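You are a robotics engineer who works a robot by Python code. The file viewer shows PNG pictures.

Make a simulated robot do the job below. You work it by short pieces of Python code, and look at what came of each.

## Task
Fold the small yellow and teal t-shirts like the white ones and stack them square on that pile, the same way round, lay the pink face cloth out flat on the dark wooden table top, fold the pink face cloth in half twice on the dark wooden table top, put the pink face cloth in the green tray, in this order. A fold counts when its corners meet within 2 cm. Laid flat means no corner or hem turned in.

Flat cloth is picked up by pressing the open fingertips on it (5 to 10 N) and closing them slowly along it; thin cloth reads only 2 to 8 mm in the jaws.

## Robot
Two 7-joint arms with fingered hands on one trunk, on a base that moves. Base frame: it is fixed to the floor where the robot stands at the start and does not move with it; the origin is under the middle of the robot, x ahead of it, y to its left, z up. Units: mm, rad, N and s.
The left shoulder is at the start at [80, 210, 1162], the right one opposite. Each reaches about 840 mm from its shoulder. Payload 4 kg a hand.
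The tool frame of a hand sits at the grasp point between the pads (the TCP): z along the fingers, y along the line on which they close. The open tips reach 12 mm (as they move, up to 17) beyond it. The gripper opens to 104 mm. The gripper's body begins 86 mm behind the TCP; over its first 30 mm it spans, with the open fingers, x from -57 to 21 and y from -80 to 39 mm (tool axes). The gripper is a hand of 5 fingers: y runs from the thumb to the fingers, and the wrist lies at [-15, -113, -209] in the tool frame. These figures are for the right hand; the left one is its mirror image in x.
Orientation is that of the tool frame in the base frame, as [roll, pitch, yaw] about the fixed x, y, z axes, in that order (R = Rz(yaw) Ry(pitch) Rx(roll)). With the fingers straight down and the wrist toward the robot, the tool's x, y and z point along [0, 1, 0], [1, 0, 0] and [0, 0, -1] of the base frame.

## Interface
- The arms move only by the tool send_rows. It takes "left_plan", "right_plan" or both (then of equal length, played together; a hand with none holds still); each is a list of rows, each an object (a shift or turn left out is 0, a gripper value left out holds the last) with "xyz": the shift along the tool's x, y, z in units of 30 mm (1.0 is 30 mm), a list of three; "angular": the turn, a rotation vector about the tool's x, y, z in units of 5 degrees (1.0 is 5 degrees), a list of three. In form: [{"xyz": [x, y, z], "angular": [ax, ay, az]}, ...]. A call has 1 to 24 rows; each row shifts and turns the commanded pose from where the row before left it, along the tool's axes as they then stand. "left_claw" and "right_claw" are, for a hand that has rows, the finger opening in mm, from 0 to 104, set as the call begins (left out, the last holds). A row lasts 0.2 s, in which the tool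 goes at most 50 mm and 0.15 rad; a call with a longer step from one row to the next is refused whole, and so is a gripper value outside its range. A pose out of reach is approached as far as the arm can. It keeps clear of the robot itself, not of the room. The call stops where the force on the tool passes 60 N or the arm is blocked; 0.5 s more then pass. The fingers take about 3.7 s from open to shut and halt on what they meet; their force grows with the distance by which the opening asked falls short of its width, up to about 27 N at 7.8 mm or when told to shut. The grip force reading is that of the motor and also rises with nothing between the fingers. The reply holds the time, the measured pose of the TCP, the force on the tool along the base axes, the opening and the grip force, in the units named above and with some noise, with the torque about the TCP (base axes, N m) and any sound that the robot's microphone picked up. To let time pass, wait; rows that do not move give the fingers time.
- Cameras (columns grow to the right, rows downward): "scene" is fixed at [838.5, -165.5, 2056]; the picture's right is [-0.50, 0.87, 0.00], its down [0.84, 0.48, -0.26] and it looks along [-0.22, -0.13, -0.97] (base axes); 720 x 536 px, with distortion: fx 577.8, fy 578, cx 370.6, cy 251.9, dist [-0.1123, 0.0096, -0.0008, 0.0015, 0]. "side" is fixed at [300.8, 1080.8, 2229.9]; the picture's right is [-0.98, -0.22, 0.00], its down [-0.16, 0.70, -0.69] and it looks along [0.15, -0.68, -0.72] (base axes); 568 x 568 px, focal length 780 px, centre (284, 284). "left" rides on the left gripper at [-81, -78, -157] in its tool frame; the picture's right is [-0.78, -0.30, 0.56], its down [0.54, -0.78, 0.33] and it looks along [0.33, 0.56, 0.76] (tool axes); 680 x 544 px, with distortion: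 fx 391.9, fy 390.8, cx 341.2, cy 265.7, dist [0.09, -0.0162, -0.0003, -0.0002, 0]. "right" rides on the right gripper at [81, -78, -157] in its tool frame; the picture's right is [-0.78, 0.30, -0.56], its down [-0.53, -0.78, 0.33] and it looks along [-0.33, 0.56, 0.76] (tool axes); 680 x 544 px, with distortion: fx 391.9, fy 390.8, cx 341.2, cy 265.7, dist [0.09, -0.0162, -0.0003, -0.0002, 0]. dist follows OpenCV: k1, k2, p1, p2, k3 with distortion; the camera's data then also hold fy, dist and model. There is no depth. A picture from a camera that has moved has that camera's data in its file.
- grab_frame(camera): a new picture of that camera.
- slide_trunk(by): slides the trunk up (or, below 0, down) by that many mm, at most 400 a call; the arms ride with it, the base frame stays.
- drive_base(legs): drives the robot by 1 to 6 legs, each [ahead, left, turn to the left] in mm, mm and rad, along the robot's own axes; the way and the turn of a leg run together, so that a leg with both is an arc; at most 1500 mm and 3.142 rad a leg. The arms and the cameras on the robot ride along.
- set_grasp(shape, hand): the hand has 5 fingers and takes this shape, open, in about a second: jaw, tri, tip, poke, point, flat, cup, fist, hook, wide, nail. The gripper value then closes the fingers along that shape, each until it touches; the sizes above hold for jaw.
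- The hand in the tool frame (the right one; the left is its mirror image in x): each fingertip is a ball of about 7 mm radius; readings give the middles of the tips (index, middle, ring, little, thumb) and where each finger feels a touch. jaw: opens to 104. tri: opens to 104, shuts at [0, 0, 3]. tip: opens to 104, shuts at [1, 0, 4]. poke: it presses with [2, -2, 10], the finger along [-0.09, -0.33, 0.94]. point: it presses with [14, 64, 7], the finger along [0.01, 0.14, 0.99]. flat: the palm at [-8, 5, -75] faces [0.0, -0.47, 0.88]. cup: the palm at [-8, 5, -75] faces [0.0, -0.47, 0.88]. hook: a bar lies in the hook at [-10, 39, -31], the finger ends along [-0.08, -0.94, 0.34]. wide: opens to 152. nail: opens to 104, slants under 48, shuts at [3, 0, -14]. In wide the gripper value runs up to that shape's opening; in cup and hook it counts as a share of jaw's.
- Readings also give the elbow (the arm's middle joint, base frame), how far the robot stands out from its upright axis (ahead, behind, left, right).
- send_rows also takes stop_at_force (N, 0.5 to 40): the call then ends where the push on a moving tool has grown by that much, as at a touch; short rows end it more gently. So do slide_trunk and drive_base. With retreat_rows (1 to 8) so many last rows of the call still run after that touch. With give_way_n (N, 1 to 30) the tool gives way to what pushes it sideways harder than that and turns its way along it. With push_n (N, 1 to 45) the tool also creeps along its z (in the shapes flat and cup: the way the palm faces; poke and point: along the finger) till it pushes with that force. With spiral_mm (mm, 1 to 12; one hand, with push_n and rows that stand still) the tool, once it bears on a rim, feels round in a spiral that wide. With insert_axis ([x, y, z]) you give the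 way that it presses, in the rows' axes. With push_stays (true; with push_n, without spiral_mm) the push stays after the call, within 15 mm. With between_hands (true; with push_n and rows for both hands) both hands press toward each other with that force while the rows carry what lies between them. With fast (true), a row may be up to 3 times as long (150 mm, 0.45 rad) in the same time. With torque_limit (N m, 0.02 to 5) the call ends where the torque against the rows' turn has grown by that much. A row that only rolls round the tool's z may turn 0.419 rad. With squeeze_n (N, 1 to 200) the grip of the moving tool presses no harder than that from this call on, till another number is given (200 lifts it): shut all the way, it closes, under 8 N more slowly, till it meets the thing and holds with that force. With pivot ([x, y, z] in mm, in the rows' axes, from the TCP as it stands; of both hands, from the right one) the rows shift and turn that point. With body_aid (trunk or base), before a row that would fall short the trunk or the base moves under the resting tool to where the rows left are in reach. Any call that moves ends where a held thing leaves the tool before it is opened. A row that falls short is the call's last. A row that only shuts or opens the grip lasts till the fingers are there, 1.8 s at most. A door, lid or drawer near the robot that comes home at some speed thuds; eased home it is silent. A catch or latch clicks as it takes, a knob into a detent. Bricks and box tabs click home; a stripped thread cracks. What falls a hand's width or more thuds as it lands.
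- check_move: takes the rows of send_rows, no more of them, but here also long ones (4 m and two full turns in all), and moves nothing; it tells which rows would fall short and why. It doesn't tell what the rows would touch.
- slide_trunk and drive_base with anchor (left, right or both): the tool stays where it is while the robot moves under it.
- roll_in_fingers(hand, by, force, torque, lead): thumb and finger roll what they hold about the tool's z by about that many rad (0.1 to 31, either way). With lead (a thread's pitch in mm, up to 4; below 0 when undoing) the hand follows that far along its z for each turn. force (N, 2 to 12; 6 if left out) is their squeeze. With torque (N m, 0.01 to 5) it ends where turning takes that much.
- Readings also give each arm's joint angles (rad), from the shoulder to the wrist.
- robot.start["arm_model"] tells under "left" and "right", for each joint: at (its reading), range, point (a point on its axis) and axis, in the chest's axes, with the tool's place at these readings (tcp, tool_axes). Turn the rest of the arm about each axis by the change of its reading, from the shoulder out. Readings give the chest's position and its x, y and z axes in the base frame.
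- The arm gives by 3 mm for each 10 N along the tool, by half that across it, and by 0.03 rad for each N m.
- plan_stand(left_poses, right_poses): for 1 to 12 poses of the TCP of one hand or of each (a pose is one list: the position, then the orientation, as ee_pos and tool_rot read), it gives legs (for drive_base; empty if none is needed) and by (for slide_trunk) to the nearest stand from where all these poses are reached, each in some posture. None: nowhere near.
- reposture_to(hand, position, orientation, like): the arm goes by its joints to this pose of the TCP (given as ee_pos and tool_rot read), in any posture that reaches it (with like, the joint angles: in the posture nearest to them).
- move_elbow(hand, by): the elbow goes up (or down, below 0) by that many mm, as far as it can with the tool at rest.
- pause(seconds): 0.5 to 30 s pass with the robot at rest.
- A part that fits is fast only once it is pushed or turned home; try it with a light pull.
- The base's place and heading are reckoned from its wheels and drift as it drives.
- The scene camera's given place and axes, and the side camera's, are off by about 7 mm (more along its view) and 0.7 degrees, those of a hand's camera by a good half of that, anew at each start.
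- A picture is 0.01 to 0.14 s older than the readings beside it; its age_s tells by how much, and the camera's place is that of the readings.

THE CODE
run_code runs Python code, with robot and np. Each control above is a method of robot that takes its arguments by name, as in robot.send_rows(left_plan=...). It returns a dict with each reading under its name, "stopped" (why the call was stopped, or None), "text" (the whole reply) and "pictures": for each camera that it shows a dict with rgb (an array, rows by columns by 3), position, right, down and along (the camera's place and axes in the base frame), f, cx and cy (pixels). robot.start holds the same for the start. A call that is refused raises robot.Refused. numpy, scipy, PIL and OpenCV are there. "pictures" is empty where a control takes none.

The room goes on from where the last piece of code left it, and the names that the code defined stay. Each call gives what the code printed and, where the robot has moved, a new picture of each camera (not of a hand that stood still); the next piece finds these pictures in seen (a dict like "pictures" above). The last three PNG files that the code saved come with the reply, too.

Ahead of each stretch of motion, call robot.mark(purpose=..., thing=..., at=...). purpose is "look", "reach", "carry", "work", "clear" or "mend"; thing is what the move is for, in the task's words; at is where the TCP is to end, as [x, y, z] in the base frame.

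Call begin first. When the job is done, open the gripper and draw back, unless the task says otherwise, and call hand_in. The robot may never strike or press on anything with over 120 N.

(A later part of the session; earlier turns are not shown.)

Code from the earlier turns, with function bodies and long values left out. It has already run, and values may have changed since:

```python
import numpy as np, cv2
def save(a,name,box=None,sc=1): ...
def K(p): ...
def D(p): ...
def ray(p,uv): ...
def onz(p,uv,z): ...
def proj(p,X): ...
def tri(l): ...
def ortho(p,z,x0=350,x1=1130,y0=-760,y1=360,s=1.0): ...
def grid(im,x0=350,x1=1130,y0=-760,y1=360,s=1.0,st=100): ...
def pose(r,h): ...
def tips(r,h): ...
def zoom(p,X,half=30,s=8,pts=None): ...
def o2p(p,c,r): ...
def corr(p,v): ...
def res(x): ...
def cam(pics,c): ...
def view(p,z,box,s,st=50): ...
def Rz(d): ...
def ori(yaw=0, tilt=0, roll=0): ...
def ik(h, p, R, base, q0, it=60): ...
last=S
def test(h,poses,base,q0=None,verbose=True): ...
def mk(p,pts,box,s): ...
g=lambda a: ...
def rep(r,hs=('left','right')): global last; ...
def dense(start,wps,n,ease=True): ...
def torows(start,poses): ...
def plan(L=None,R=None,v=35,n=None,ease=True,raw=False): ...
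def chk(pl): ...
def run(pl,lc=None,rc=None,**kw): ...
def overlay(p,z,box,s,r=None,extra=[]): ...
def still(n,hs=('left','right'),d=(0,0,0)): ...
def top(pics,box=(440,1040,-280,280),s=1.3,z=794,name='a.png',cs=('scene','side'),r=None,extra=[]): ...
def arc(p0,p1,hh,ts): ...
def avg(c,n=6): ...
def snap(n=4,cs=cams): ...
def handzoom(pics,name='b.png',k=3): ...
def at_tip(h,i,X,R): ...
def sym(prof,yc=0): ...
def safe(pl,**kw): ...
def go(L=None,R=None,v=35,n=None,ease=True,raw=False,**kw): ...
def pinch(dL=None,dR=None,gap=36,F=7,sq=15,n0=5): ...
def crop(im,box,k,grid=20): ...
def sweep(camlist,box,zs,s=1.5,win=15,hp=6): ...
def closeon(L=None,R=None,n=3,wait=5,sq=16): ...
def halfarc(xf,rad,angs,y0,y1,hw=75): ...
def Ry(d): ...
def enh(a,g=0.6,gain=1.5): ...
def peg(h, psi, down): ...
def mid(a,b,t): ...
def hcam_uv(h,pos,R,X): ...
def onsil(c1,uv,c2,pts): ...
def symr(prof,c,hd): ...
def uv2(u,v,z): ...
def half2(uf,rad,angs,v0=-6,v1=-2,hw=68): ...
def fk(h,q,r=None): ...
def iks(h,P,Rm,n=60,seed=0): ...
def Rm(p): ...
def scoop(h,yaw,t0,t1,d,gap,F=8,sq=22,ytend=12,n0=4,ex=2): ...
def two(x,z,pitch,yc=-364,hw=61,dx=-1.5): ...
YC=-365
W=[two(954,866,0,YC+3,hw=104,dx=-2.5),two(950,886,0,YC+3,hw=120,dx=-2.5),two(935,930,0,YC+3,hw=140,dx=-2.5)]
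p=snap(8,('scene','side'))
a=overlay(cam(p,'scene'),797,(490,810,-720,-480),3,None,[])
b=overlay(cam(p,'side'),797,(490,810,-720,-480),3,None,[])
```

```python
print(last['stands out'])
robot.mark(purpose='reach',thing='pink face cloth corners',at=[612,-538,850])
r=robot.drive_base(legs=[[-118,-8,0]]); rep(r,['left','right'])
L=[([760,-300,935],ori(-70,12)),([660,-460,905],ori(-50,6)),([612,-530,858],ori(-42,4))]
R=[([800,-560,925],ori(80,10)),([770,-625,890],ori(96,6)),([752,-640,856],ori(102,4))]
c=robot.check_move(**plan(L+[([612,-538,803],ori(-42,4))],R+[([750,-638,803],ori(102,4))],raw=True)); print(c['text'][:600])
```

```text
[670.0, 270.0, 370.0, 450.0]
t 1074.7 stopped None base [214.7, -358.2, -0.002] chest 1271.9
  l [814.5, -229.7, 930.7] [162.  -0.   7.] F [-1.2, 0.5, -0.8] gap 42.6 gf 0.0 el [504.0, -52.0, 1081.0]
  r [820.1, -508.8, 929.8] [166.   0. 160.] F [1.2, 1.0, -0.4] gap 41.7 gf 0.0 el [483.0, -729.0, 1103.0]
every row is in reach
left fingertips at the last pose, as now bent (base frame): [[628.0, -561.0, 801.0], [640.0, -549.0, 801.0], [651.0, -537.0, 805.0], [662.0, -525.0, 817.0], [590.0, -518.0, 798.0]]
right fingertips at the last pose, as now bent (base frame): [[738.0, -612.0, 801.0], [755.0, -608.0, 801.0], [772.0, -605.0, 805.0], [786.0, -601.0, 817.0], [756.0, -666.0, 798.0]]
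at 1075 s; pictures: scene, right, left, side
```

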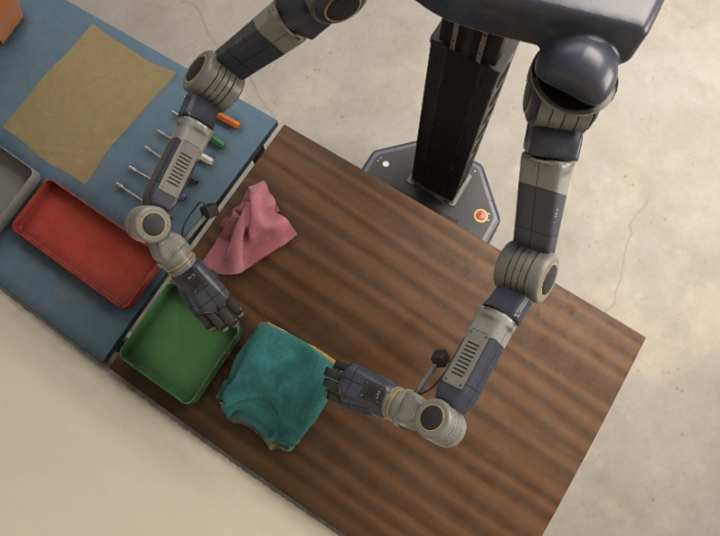

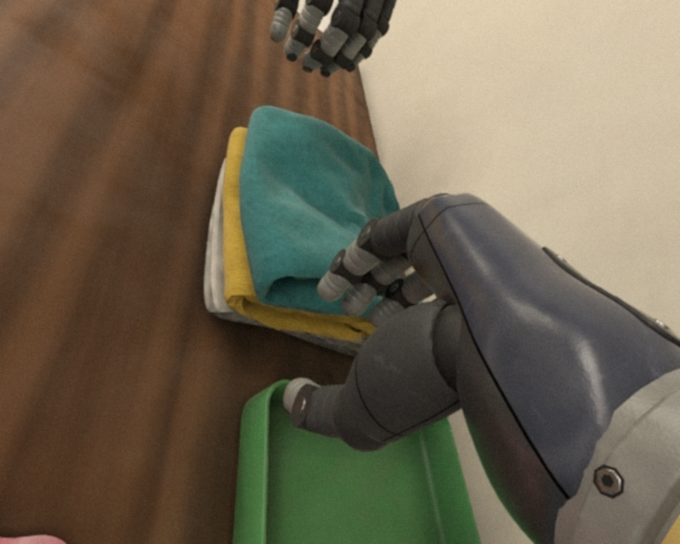

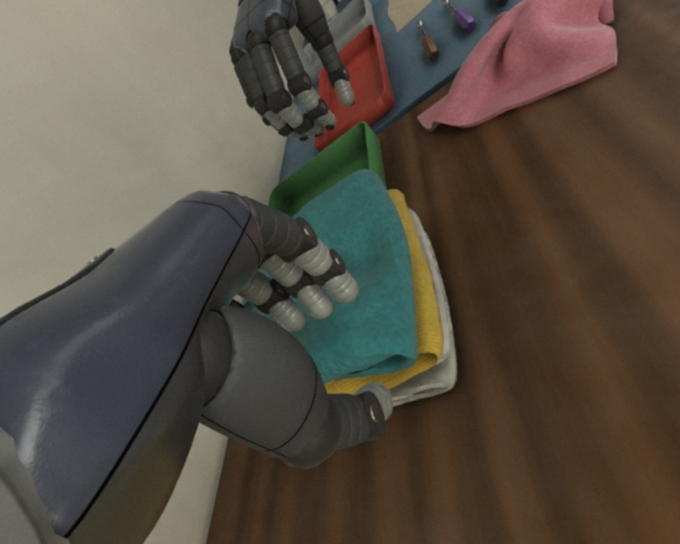

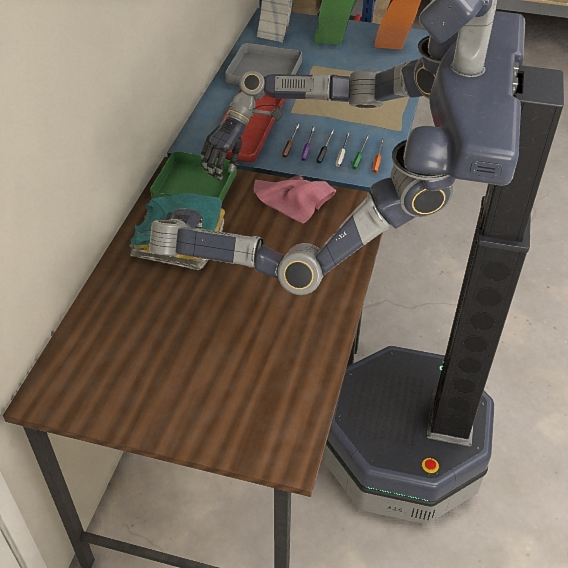

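```python
L=[([755,-295,935],ori(-70,12)),([655,-455,900],ori(-50,6)),([610,-528,850],ori(-42,4))]
R=[([798,-560,925],ori(80,10)),([770,-625,890],ori(96,6)),([752,-642,850],ori(102,4))]
r=go(L,R,v=34,lc=30,rc=30)
p=snap(3)
ex=[tips(r,'left')[4],tips(r,'right')[4],tips(r,'left')[0],tips(r,'right')[0],tips(r,'left')[1],tips(r,'right')[1]]
print(np.round(ex))
save(np.hstack([overlay(cam(p,'left'),796,(540,700,-620,-480),5,None,ex),overlay(cam(p,'right'),796,(660,820,-720,-580),5,None,ex)]),'a.png')
```

```text
t 1078.8 stopped None base [214.8, -358.1, -0.002] chest 1271.9
  l [609.9, -527.1, 849.9] [176.  -0.  48.] F [0.0, 1.1, -0.4] gap 29.4 gf 0.1 el [404.0, -159.0, 993.0]
  r [752.1, -641.9, 850.5] [ 176.    0. -168.] F [-0.2, 1.0, 1.1] gap 28.8 gf 0.1 el [500.0, -730.0, 1125.0]
  >> left joints allow a turn about the tool's z of: [2.269, -2.269] | right joints allow a turn about the tool's z of: [4.538, -0.175]
[[ 593. -511.  846.]
 [ 758. -665.  846.]
 [ 622. -547.  848.]
 [ 741. -621.  848.]
 [ 634. -534.  848.]
 [ 758. -617.  849.]]
at 1079 s; pictures: scene, right, left, side, a.png
```

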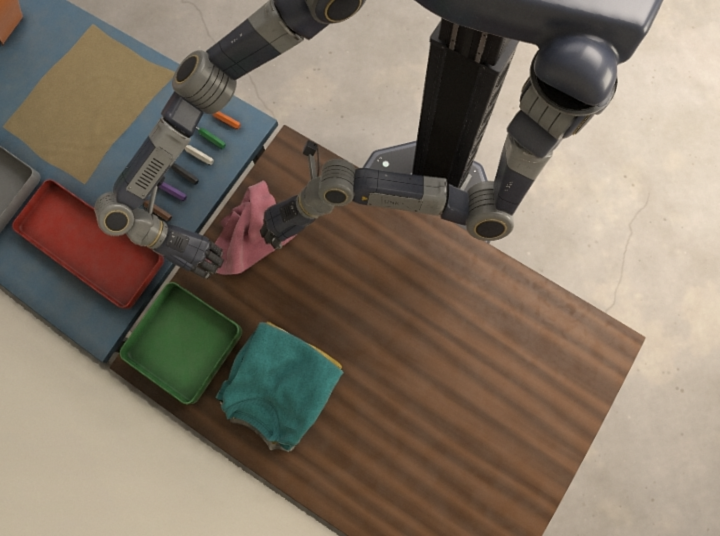

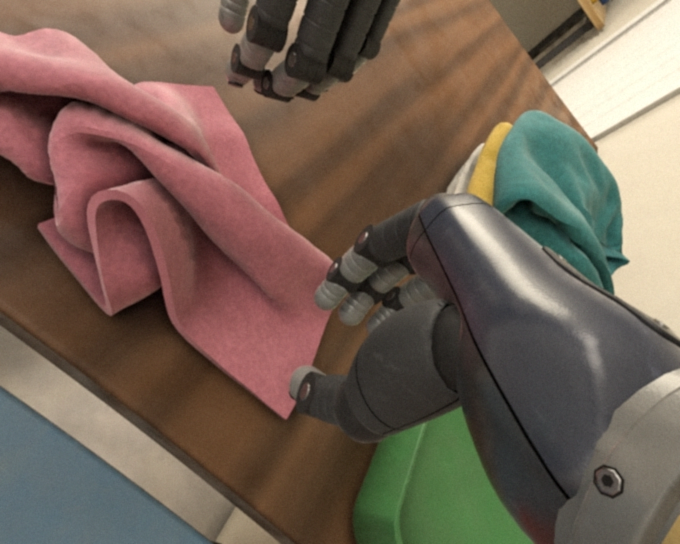

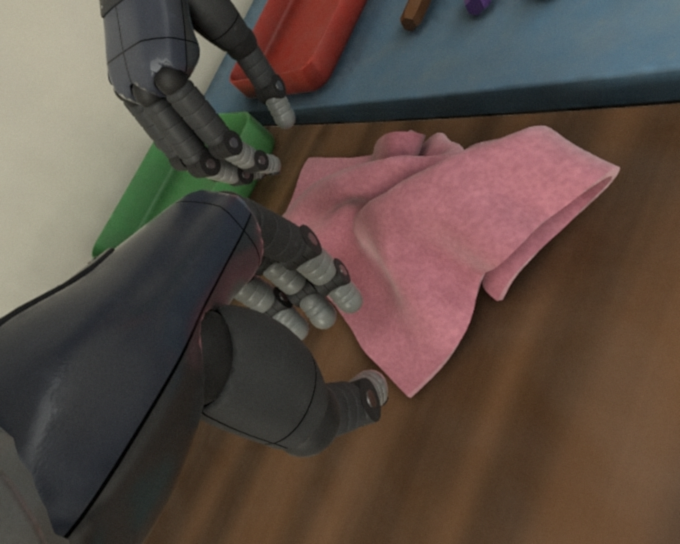

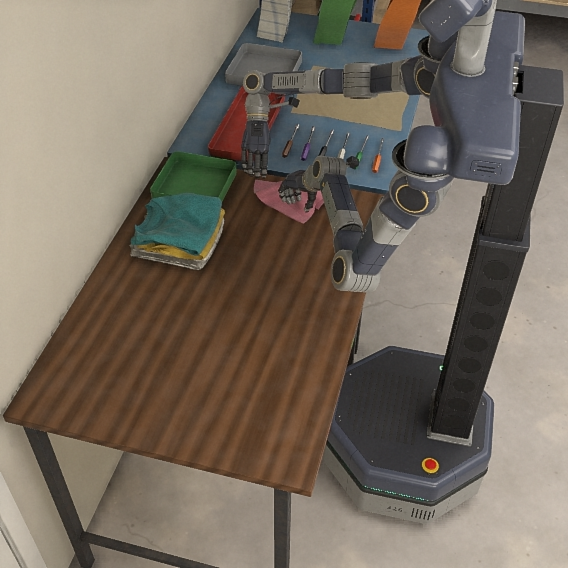

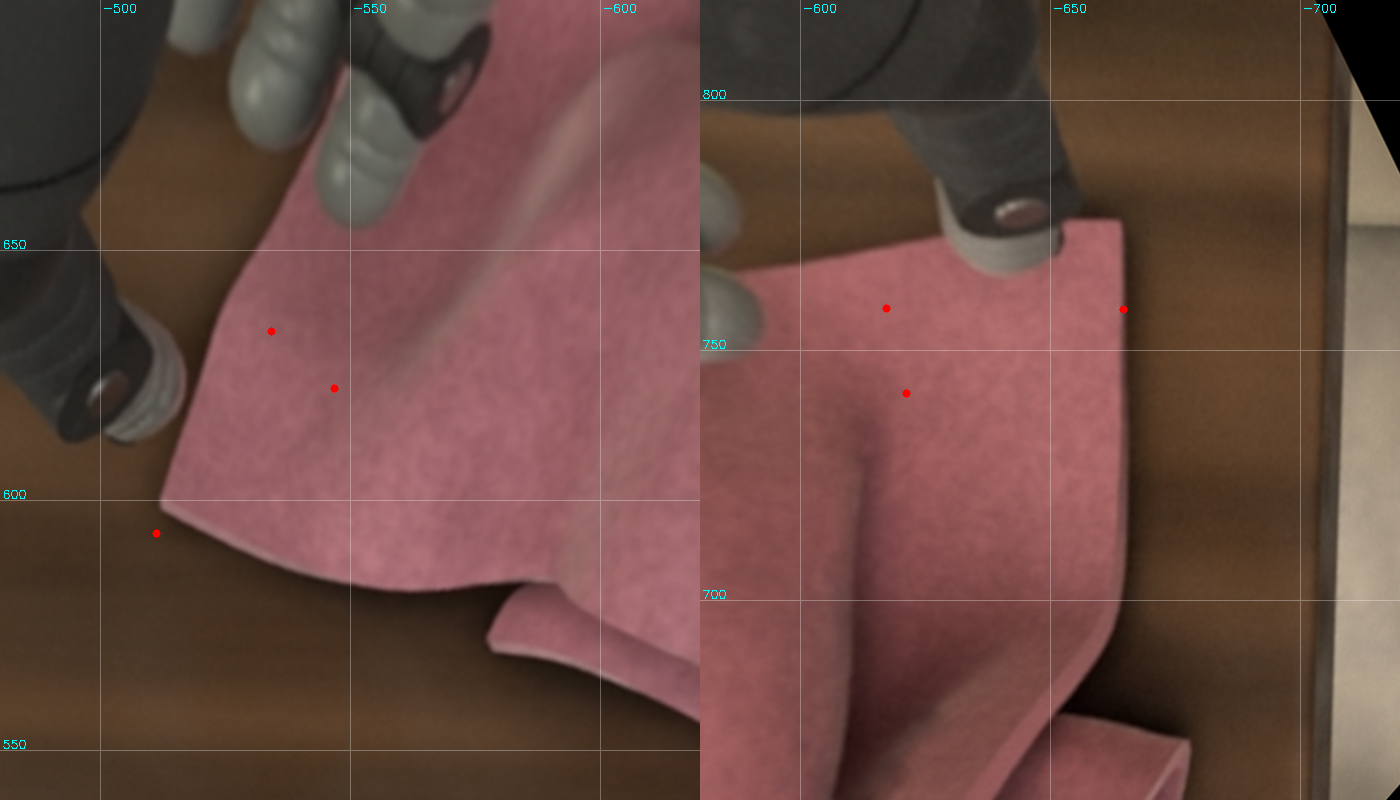

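```python
L=[([612,-540,826],ori(-42,2)),([612,-541.5,808],ori(-42,2))]
R=[([755,-639,826],ori(102,2)),([755,-638,808],ori(102,2))]
r=go(L,R,v=14)
r=pinch(0,0,gap=30,F=7,sq=15,n0=4)
print(r['left_fingertips'],r['right_fingertips'])
```

```text
t 1080.0 stopped None base [214.8, -358.1, -0.002] chest 1271.9
  l [611.9, -542.2, 807.7] [178.   0.  48.] F [0.9, 0.0, 0.8] gap 29.4 gf 0.1 el [414.0, -172.0, 998.0]
  r [755.1, -638.1, 807.8] [ 178.   -0. -168.] F [0.0, 0.9, 2.9] gap 28.8 gf 0.0 el [515.0, -703.1, 1120.0]
  >> left joints allow a turn about the tool's z of: [1.92, -1.745] | right joints allow a turn about the tool's z of: [4.189, 0.0]
t 1081.3 stopped None base [214.8, -358.1, -0.002] chest 1272.0
  l [612.1, -542.7, 804.5] [178.   0.  48.] F [-1.5, 0.5, 5.1] gap 30.0 gf 0.0 el [415.0, -173.0, 998.0]
  r [755.3, -637.9, 804.9] [ 178.   -0. -168.] F [-2.3, 1.9, 4.1] gap 28.8 gf 0.0 el [519.0, -698.0, 1121.0]
  >> left_mean force: [-0.69, 0.59, 3.53] | right_mean force: [-1.4, 1.08, 3.15] | left joints allow a turn about the tool's z of: [1.745, -1.745] | right joints allow a turn about the tool's z of: [4.189, 0.0]
t 1084.5 stopped None base [214.8, -358.1, -0.002] chest 1271.9
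  l [612.5, -542.7, 805.3] [178.   0.  48.] F [-0.1, 0.9, 6.6] gap 0.0 gf 15.1 el [414.0, -173.0, 998.0]
  r [755.2, -637.5, 805.4] [ 178.   -0. -168.] F [-0.3, 1.2, 6.4] gap 0.0 gf 14.9 el [519.0, -698.0, 1121.0]
  >> left_mean force: [-0.06, 1.21, 6.9] | right_mean force: [-0.33, 1.18, 6.56] | left joints allow a turn about the tool's z of: [1.745, -1.745] | right joints allow a turn about the tool's z of: [4.189, 0.0]
left tips y [4.8, 4.3, 1.1, 1.6, -11.0]
right tips y [4.5, 4.8, -0.1, 2.1, -10.4]
[[-7.0, 4.8, 5.0], [11.2, 4.3, 5.5], [27.2, 1.1, -0.2], [42.2, 1.6, -12.0], [-0.2, -11.0, 4.0]] [[4.0, 4.5, 4.2], [-11.6, 4.8, 4.5], [-28.2, -0.1, 0.8], [-43.2, 2.1, -11.9], [-0.5, -10.4, 4.1]]
at 1085 s; pictures: scene, right, left, side
```

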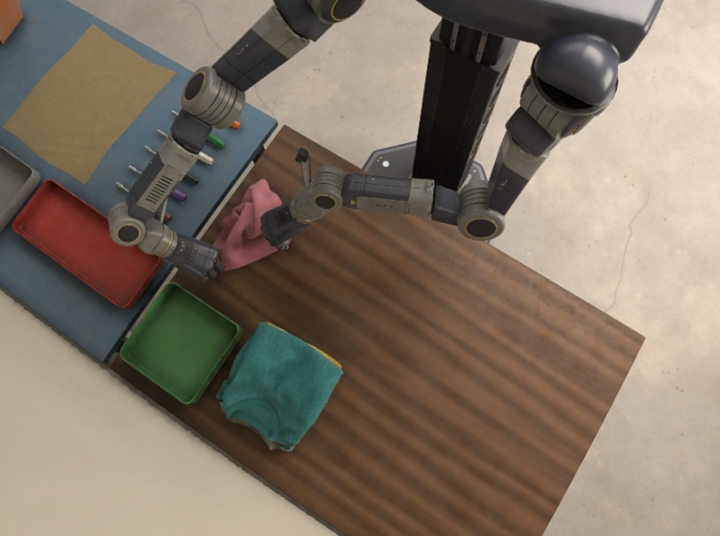

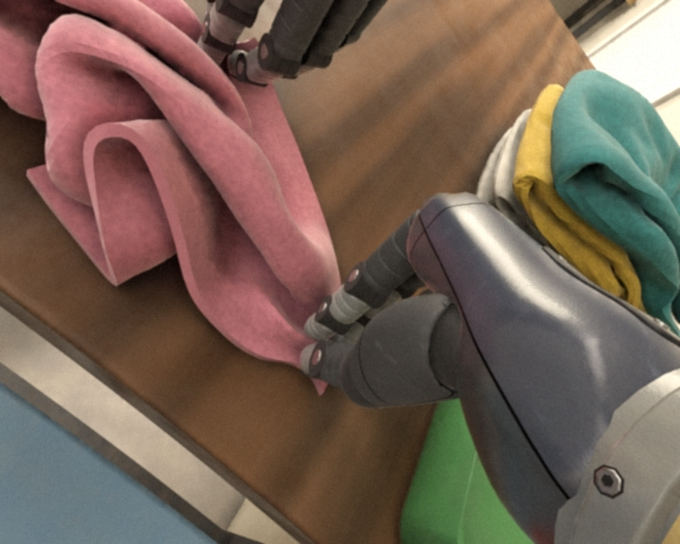

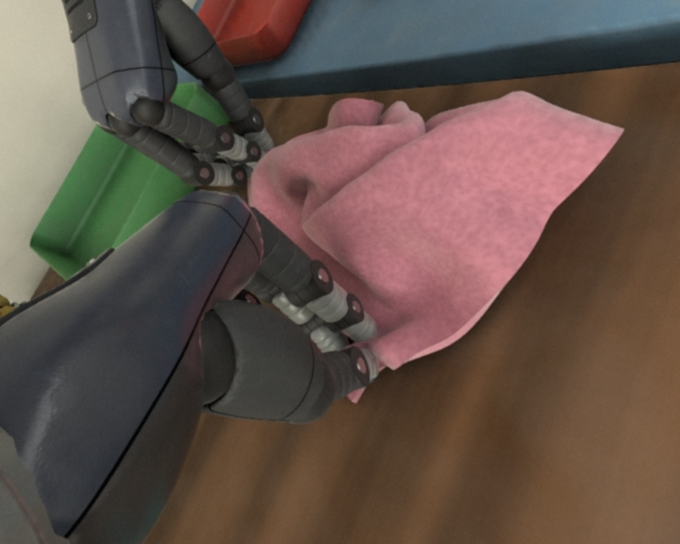

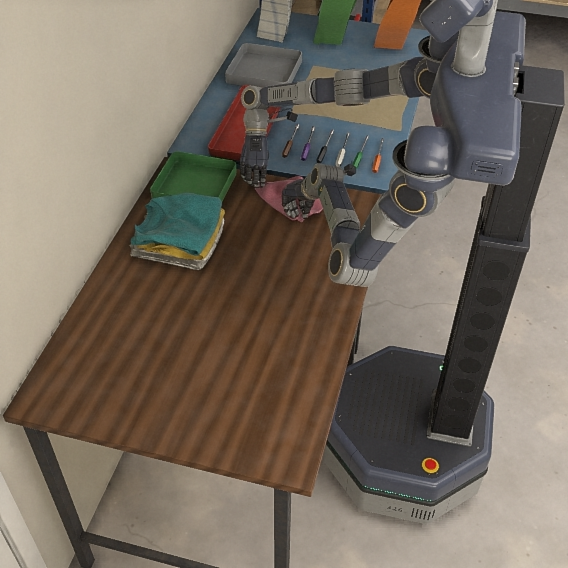

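```python
robot.mark(purpose='carry',thing='pink face cloth',at=[700,-375,1085])
def hp(cx,cy,z,hd,sp,yl,yr,pitch,tl=2):
    # hd: heading of the hands' forward normal (0 = line along y)
    n=np.array([-np.sin(np.radians(hd)),np.cos(np.radians(hd)),0]); c=np.array([cx,cy,z],float)
    Rp=Rz(hd)@Ry(pitch)@Rz(-hd)
    return (c+n*sp/2,Rp@ori(yl,tl)),(c-n*sp/2,Rp@ori(yr,tl))
W=[hp(683,-586,850,54,174,-44,102,-3),hp(680,-565,920,44,180,-54,102,-10),hp(684,-525,995,26,184,-70,99,-17),hp(694,-485,1055,9,186,-85,96,-22),hp(700,-465,1085,0,186,-92,94,-24)]
r=go([w[0] for w in W],[w[1] for w in W],v=26)
print(r['left_fingertips'][4],r['right_fingertips'][4])
```

```text
t 1089.1 stopped None base [214.8, -358.1, -0.002] chest 1272.1
  l [700.4, -373.4, 1081.3] [179. -24.  -2.] F [-0.8, 0.3, -0.7] gap 0.0 gf 15.0 el [503.0, -85.0, 1066.0]
  r [699.0, -558.3, 1082.3] [ 180.   24. -176.] F [0.1, 1.0, -0.2] gap 0.0 gf 14.8 el [412.0, -798.0, 1119.0]
  >> left joints allow a turn about the tool's z of: [2.793, -4.538] | right joints allow a turn about the tool's z of: [2.618, -2.443]
[-2.0, -11.9, 3.5] [-0.5, -10.4, 4.1]
at 1089 s; pictures: scene, right, left, side
```

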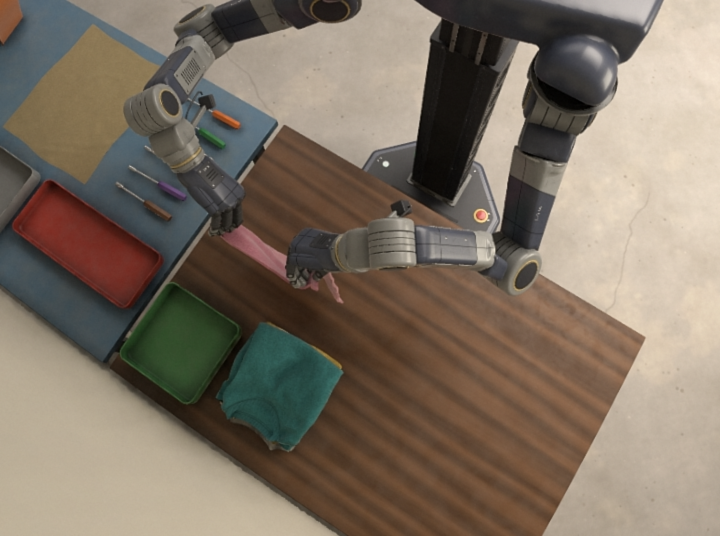

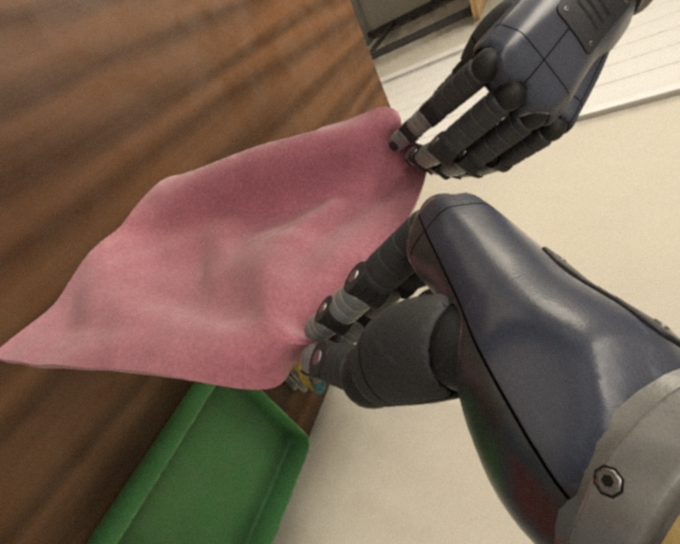

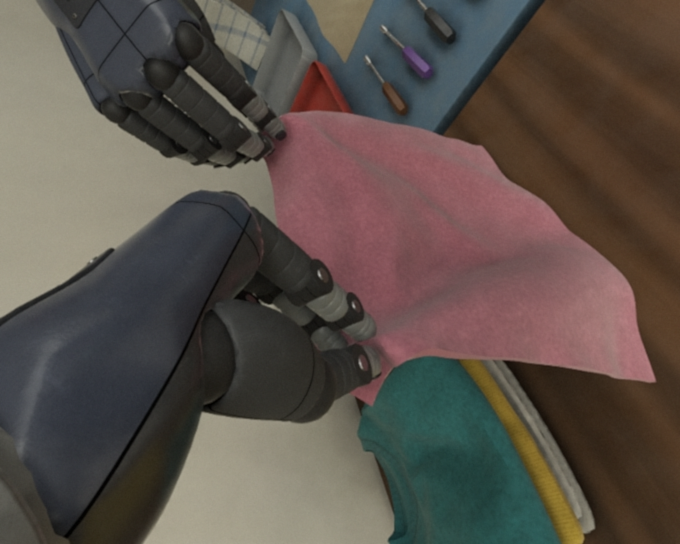

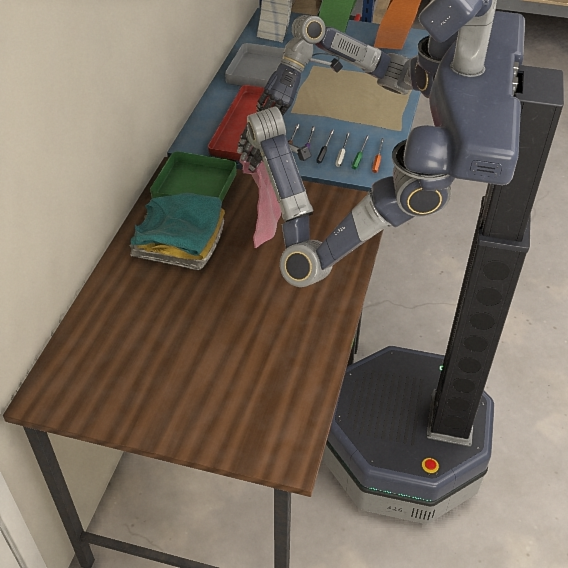

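```python
cl,cr,cs,cd=[cam(seen,c) for c in('left','right','scene','side')]
print(tri([(cl,(654,381)),(cr,(163,180))]),tri([(cs,(342,303)),(cd,(255,247)),(cl,(654,381))]),tri([(cl,(481,146)),(cr,(-3,357))]))
```

```text
(array([ 694.6, -343.1,  762.3]), [21.2, 21.2]) (array([ 688.2, -333.8,  847.1]), [2.2, 1.0, 2.4]) (array([ 666.4, -597.4,  836.5]), [0.6, 0.6])
at 1089 s; pictures: none, as the robot has not moved
```

```python
robot.mark(purpose='carry',thing='pink face cloth',at=[560,63,1085])
r=robot.drive_base(legs=[[0,308,0]]); rep(r,['left','right'])
W1=[hp(620,-80,1086,0,188,-90,92,-22),hp(560,-30,1082,0,190,-88,90,-20)]
W2=[hp(575,-30,1050,0,190,-88,90,-20),hp(618,-30,1006,0,190,-88,90,-19),hp(680,-30,944,0,190,-89,90,-15),hp(745,-30,879,0,190,-90,91,-9),hp(788,-30,834,0,190,-90,91,-3),hp(804,-30,808,0,190,-90,91,0)]
W=W1+W2
print(robot.check_move(**plan([w[0] for w in W],[w[1] for w in W],raw=True))['text'][:300])
r=go([w[0] for w in W1],[w[1] for w in W1],v=26)
print(r['left_fingertips'][4],r['right_fingertips'][4])
```

```text
t 1092.0 stopped None base [212.9, -49.9, 0.006] chest 1272.1
  l [699.0, -63.3, 1081.2] [179. -24.  -2.] F [-0.1, -0.3, -0.2] gap 0.0 gf 14.9 el [501.0, 224.0, 1066.0]
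  r [697.1, -247.7, 1082.3] [ 180.   24. -175.] F [0.8, -0.1, -1.7] gap 0.0 gf 15.3 el [410.0, -489.0, 1118.0]
every row is in reach
left fingertips at the last pose, as now bent (base frame): [[797.0, 60.0, 804.0], [815.0, 62.0, 804.0], [831.0, 65.0, 808.0], [846.0, 63.0, 821.0], [802.0, 76.0, 804.0]]
right fingertips at the last pose, as now bent (base frame): [[801.0, -122.0, 804.0], [816.0, -120.0, 803.0
t 1094.7 stopped None base [212.9, -49.9, 0.006] chest 1272.5
  l [559.9, 64.8, 1082.2] [177. -20.   2.] F [-1.0, -0.7, -0.4] gap 0.0 gf 15.7 el [387.0, 303.0, 1026.0]
  r [559.6, -124.9, 1082.3] [ 178.   20. -180.] F [1.0, 0.0, 1.3] gap 0.0 gf 15.4 el [417.0, -469.0, 1096.0]
  >> left joints allow a turn about the tool's z of: [3.491, -0.524] | right joints allow a turn about the tool's z of: [0.524, -3.491]
[-0.7, -11.3, 3.7] [-0.5, -10.4, 4.1]
at 1095 s; pictures: scene, right, left, side
```

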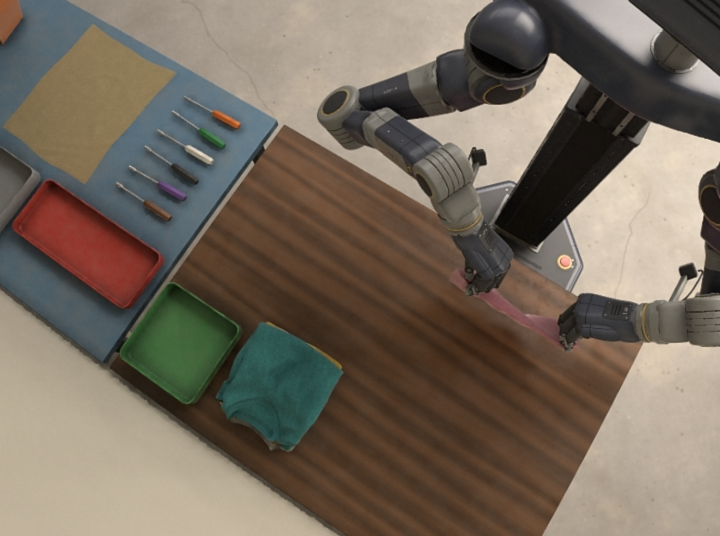

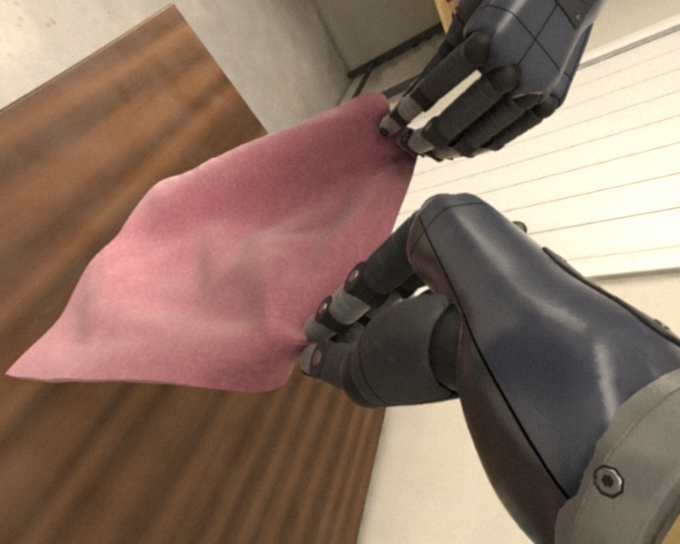

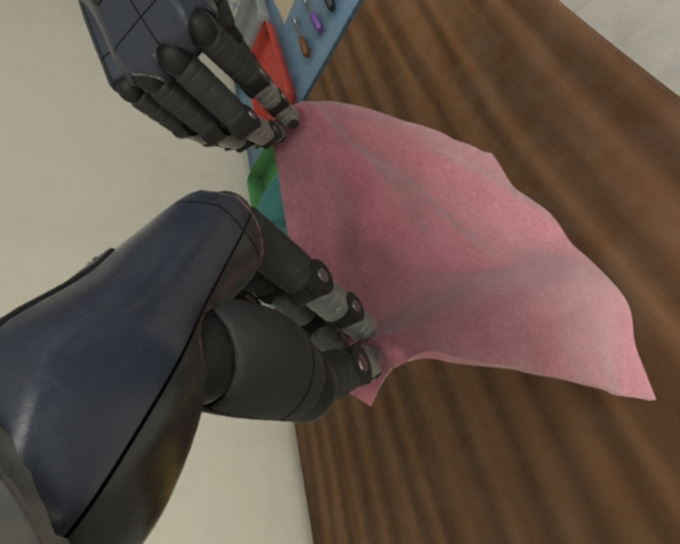

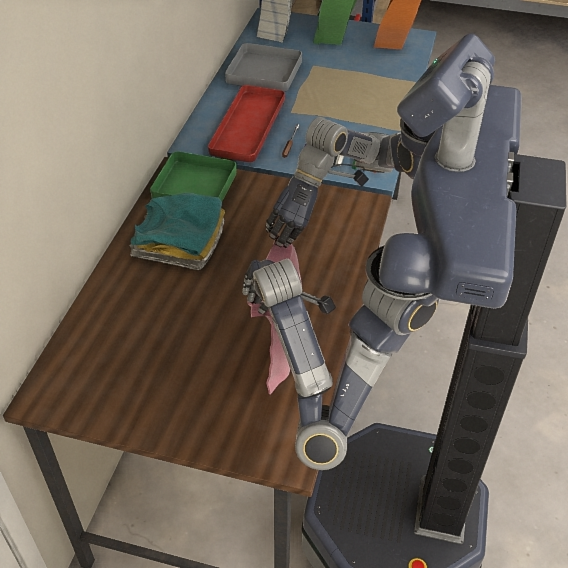

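```python
robot.mark(purpose='work',thing='pink face cloth, lay flat',at=[818,65,808])
W=[hp(566,-30,1050,0,190,-88,90,-20),hp(590,-30,1028,0,190,-88,90,-20),hp(630,-30,1003,0,190,-88,90,-19),hp(692,-30,946,0,190,-89,90,-15),hp(756,-30,882,0,190,-90,91,-9),hp(800,-30,836,0,190,-90,91,-3),hp(816,-30,812,0,190,-90,91,0)]
r=go([w[0] for w in W],[w[1] for w in W],v=22)
print(r['left_fingertips'][4],r['right_fingertips'][4])
p=snap(3)
top(p,box=(500,880,-230,170),s=1.9,z=795,name='a.png',r=last)
```

```text
t 1100.8 stopped None base [212.9, -49.9, 0.006] chest 1272.2
  l [817.2, 65.8, 812.8] [178.  -0.   0.] F [-0.4, -0.5, 0.2] gap 0.0 gf 15.2 el [542.0, 207.0, 1112.0]
  r [816.2, -127.3, 810.2] [ 178.   -0. -179.] F [-1.1, 2.1, -0.1] gap 0.0 gf 15.1 el [551.0, -290.0, 1122.0]
  >> left joints allow a turn about the tool's z of: [0.0, -3.142] | right joints allow a turn about the tool's z of: [2.967, 0.0]
[-1.7, -11.1, 4.4] [-1.7, -9.6, 4.3]
at 1101 s; pictures: scene, right, left, side, a.png
```

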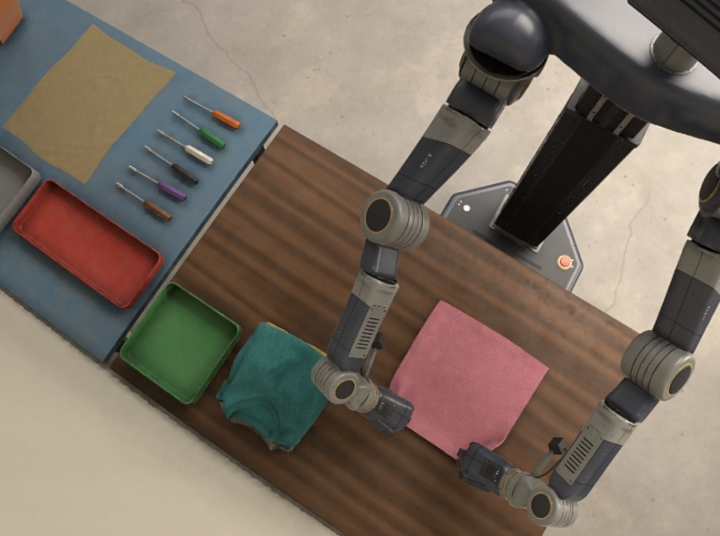

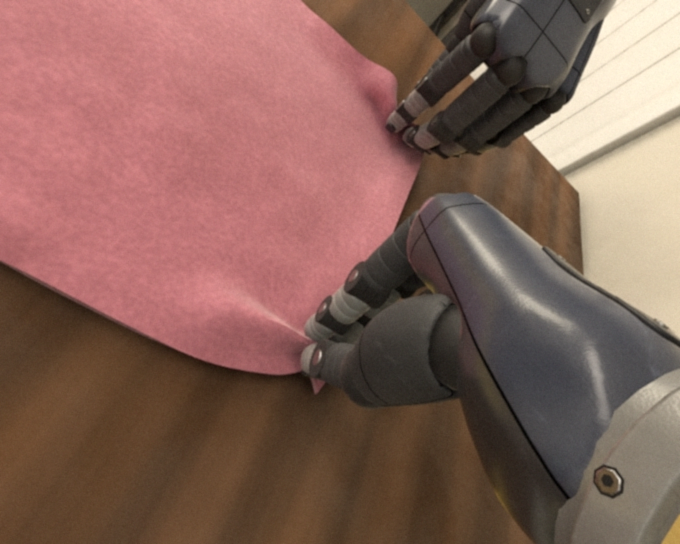

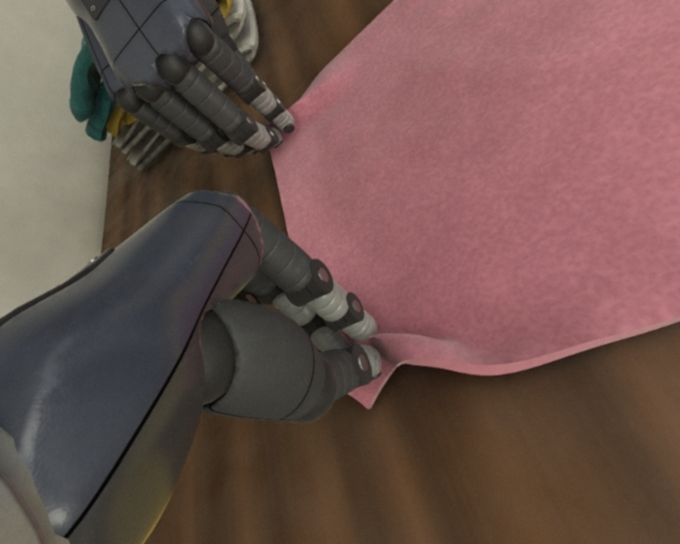

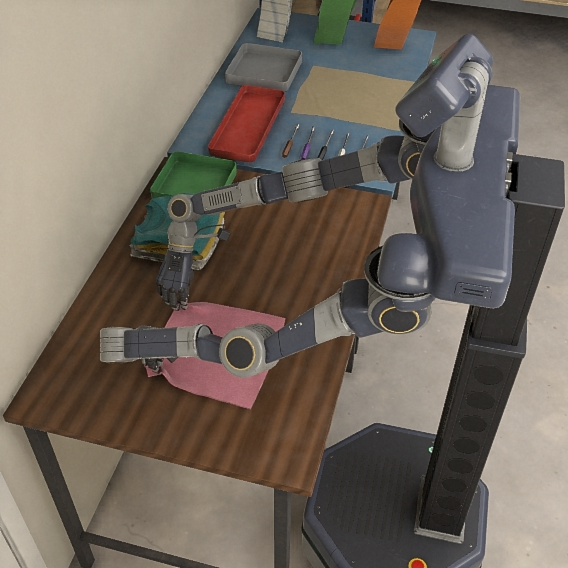

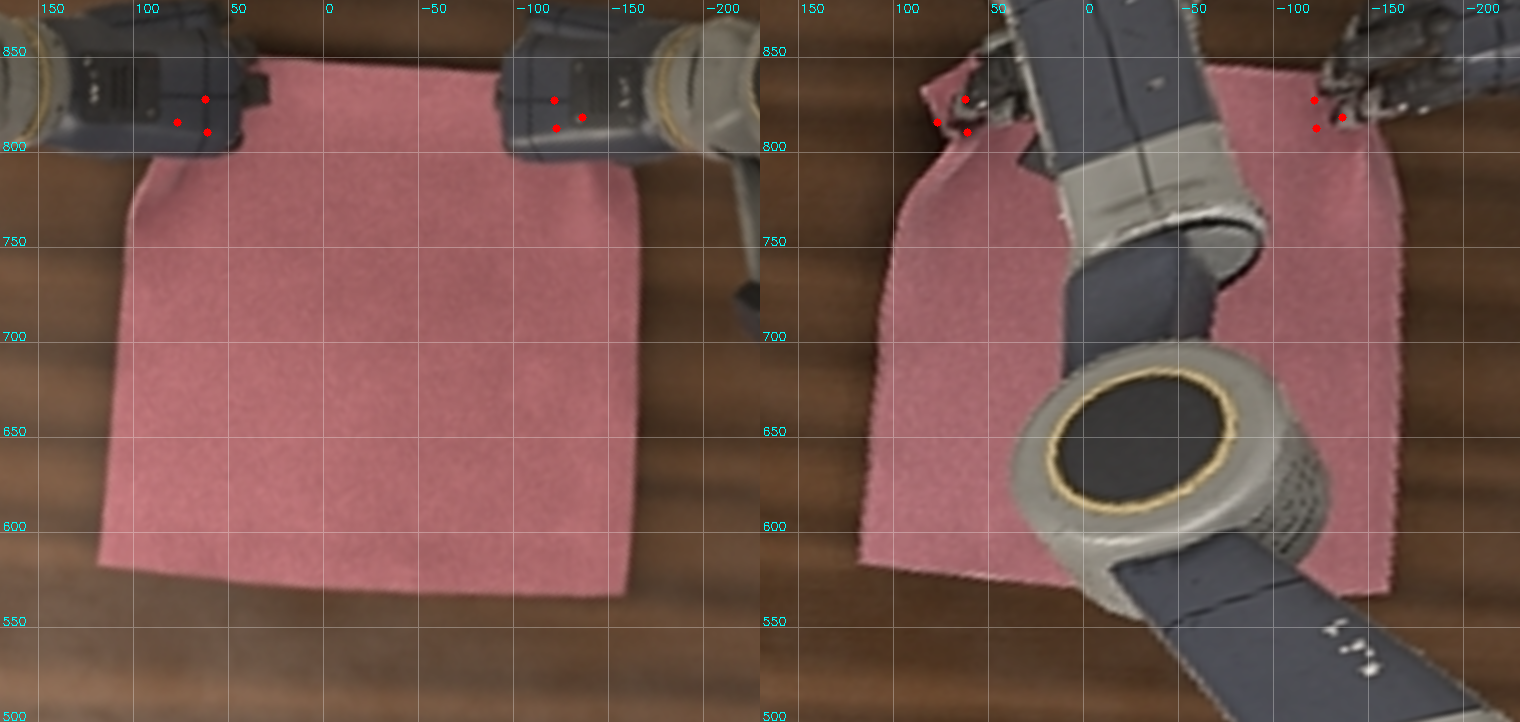

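```python
robot.mark(purpose='clear',thing='pink face cloth',at=[740,150,900])
W=[hp(816,-30.5,807,0,196,-90,91,0),hp(816,-30.5,807,0,228,-90,91,0)]
r=go([w[0] for w in W],[w[1] for w in W],n=7,ease=False,lc=34,rc=34)
W=[hp(815,-30,826,0,250,-90,91,0),hp(780,-28,880,0,310,-78,76,0),hp(680,-22,900,0,350,-55,55,0)]
r=go([w[0] for w in W],[w[1] for w in W],v=28,lc=30,rc=30)
p=snap(5)
top(p,box=(500,880,-230,170),s=1.9,z=795,name='a.png',r=last)
```

```text
t 1103.2 stopped None base [212.9, -49.9, 0.006] chest 1272.2
  l [816.1, 83.4, 808.2] [178.   0.   0.] F [0.5, -0.5, -0.3] gap 35.4 gf 0.0 el [544.0, 209.0, 1116.0]
  r [815.6, -144.6, 806.7] [ 178.   -0. -179.] F [0.0, 1.8, 1.5] gap 33.3 gf 0.1 el [550.0, -296.0, 1122.0]
  >> left joints allow a turn about the tool's z of: [0.0, -3.142] | right joints allow a turn about the tool's z of: [2.967, 0.0]
t 1106.4 stopped None base [212.9, -49.9, 0.006] chest 1271.9
  l [679.7, 153.1, 899.5] [178.   0.  35.] F [-0.4, 1.1, -0.2] gap 29.4 gf 0.1 el [340.0, 279.0, 1000.0]
  r [680.0, -197.6, 900.2] [178.   0. 145.] F [-0.5, 0.0, 0.5] gap 29.7 gf 0.0 el [360.0, -439.0, 1041.0]
  >> left joints allow a turn about the tool's z of: [2.618, -2.269] | right joints allow a turn about the tool's z of: [2.094, -2.793]
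at 1106 s; pictures: scene, right, left, side, a.png
```

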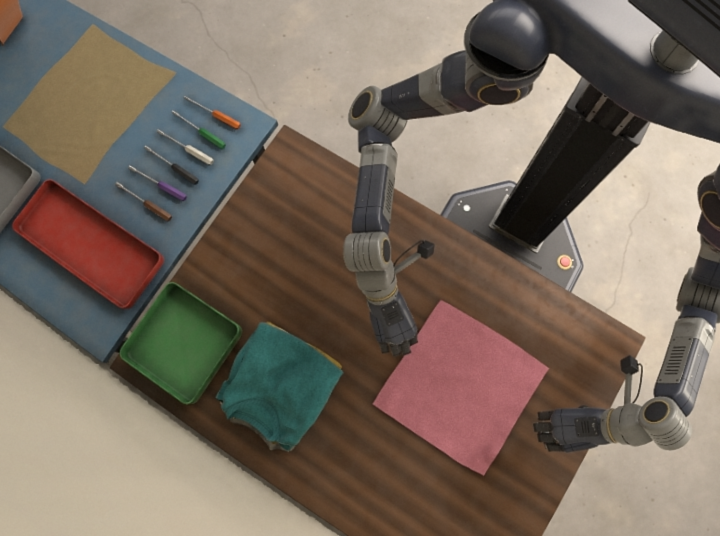

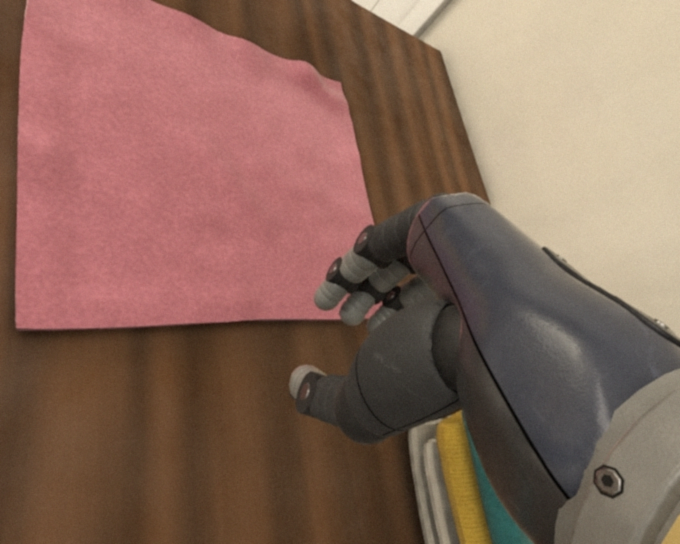

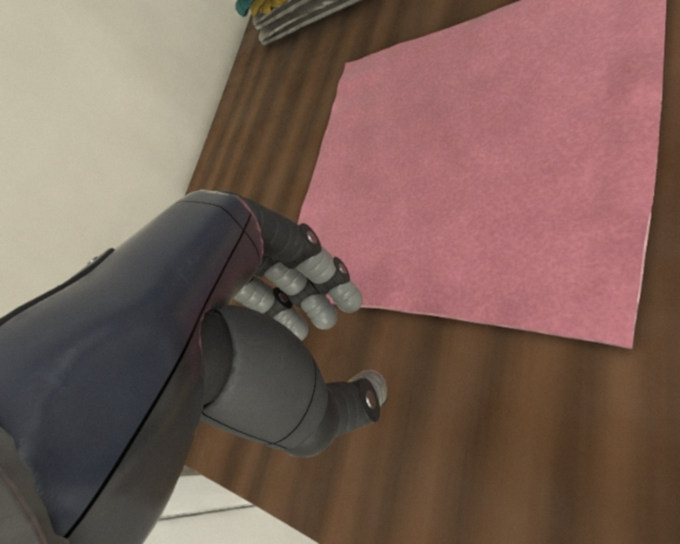

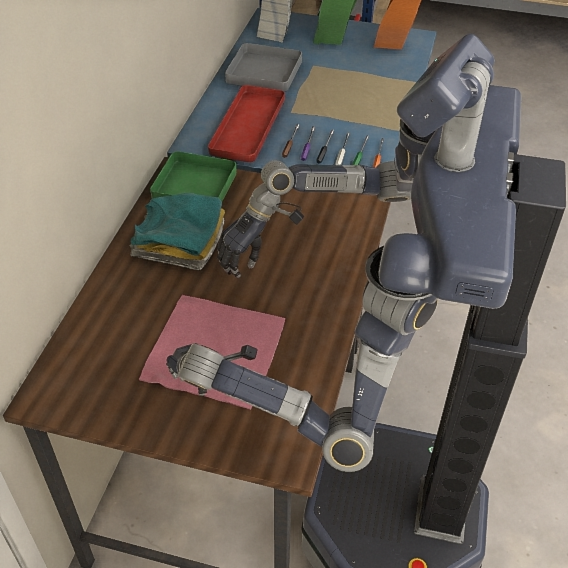

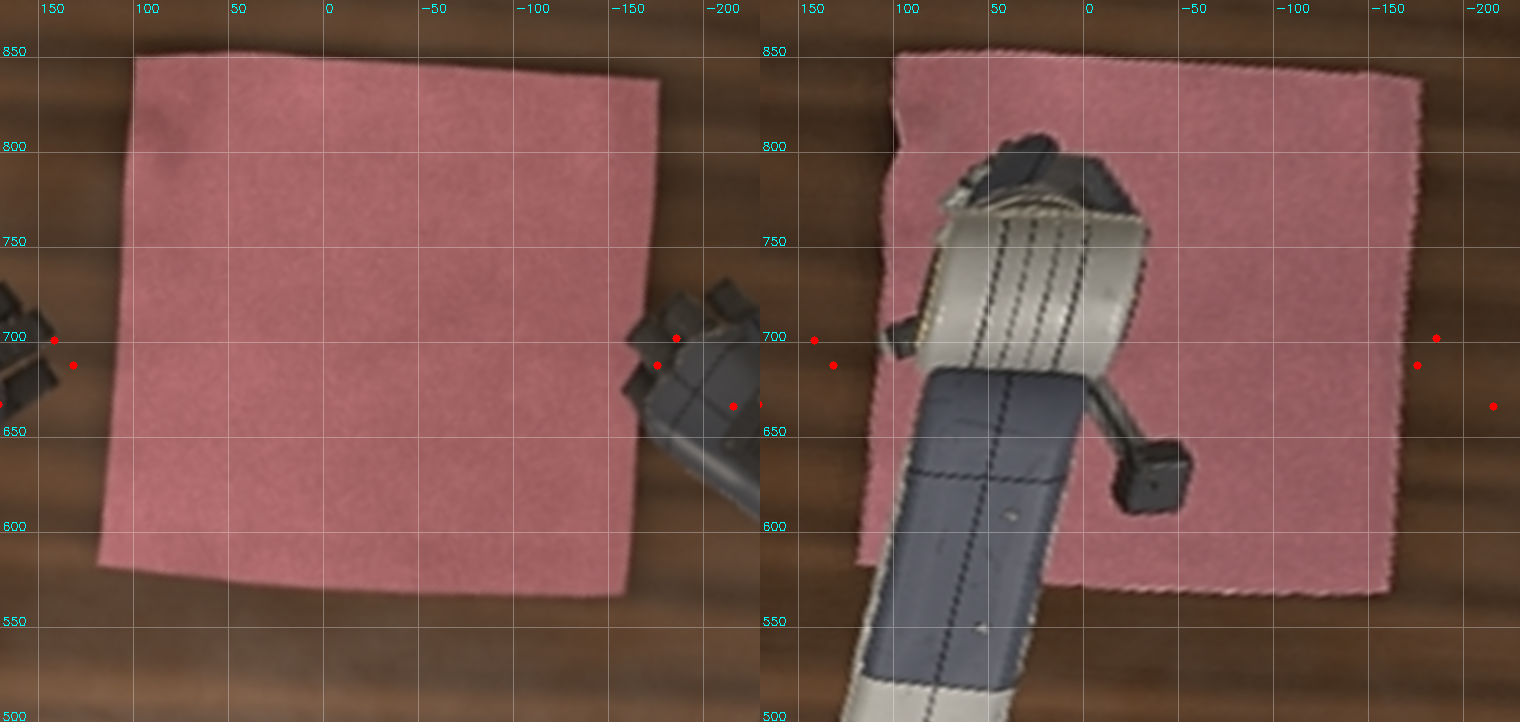

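```python
cl,cr,cs,cd=[cam(p,c) for c in('left','right','scene','side')]
print('NL',onz(cl,(633,348),794),'NR',onz(cr,(16,328),794),'FR by left',onz(cl,(345,63),794),'FL by right',onz(cr,(342,83),794))
print('scene',onz(cs,(549,369),794),onz(cs,(440,300),794),onz(cs,(373,404),794),onz(cs,(484,474),794))
save(np.hstack([overlay(cl,794,(540,880,-200,150),2.1,None,[]),overlay(cr,794,(540,880,-200,150),2.1,None,[])]),'a.png')
```

```text
NL [577.04703763 120.67170325 794.        ] NR [ 565.06338184 -154.20575423  794.        ] FR by left [ 842.40485385 -175.828169    794.        ] FL by right [850.46867546 108.7058576  794.        ]
scene [584.50599948 120.63099752 794.        ] [ 568.69446097 -158.25405513  794.        ] [ 837.66005333 -174.3233165   794.        ] [847.4747479   99.01090532 794.        ]
at 1106 s; pictures: a.png
```

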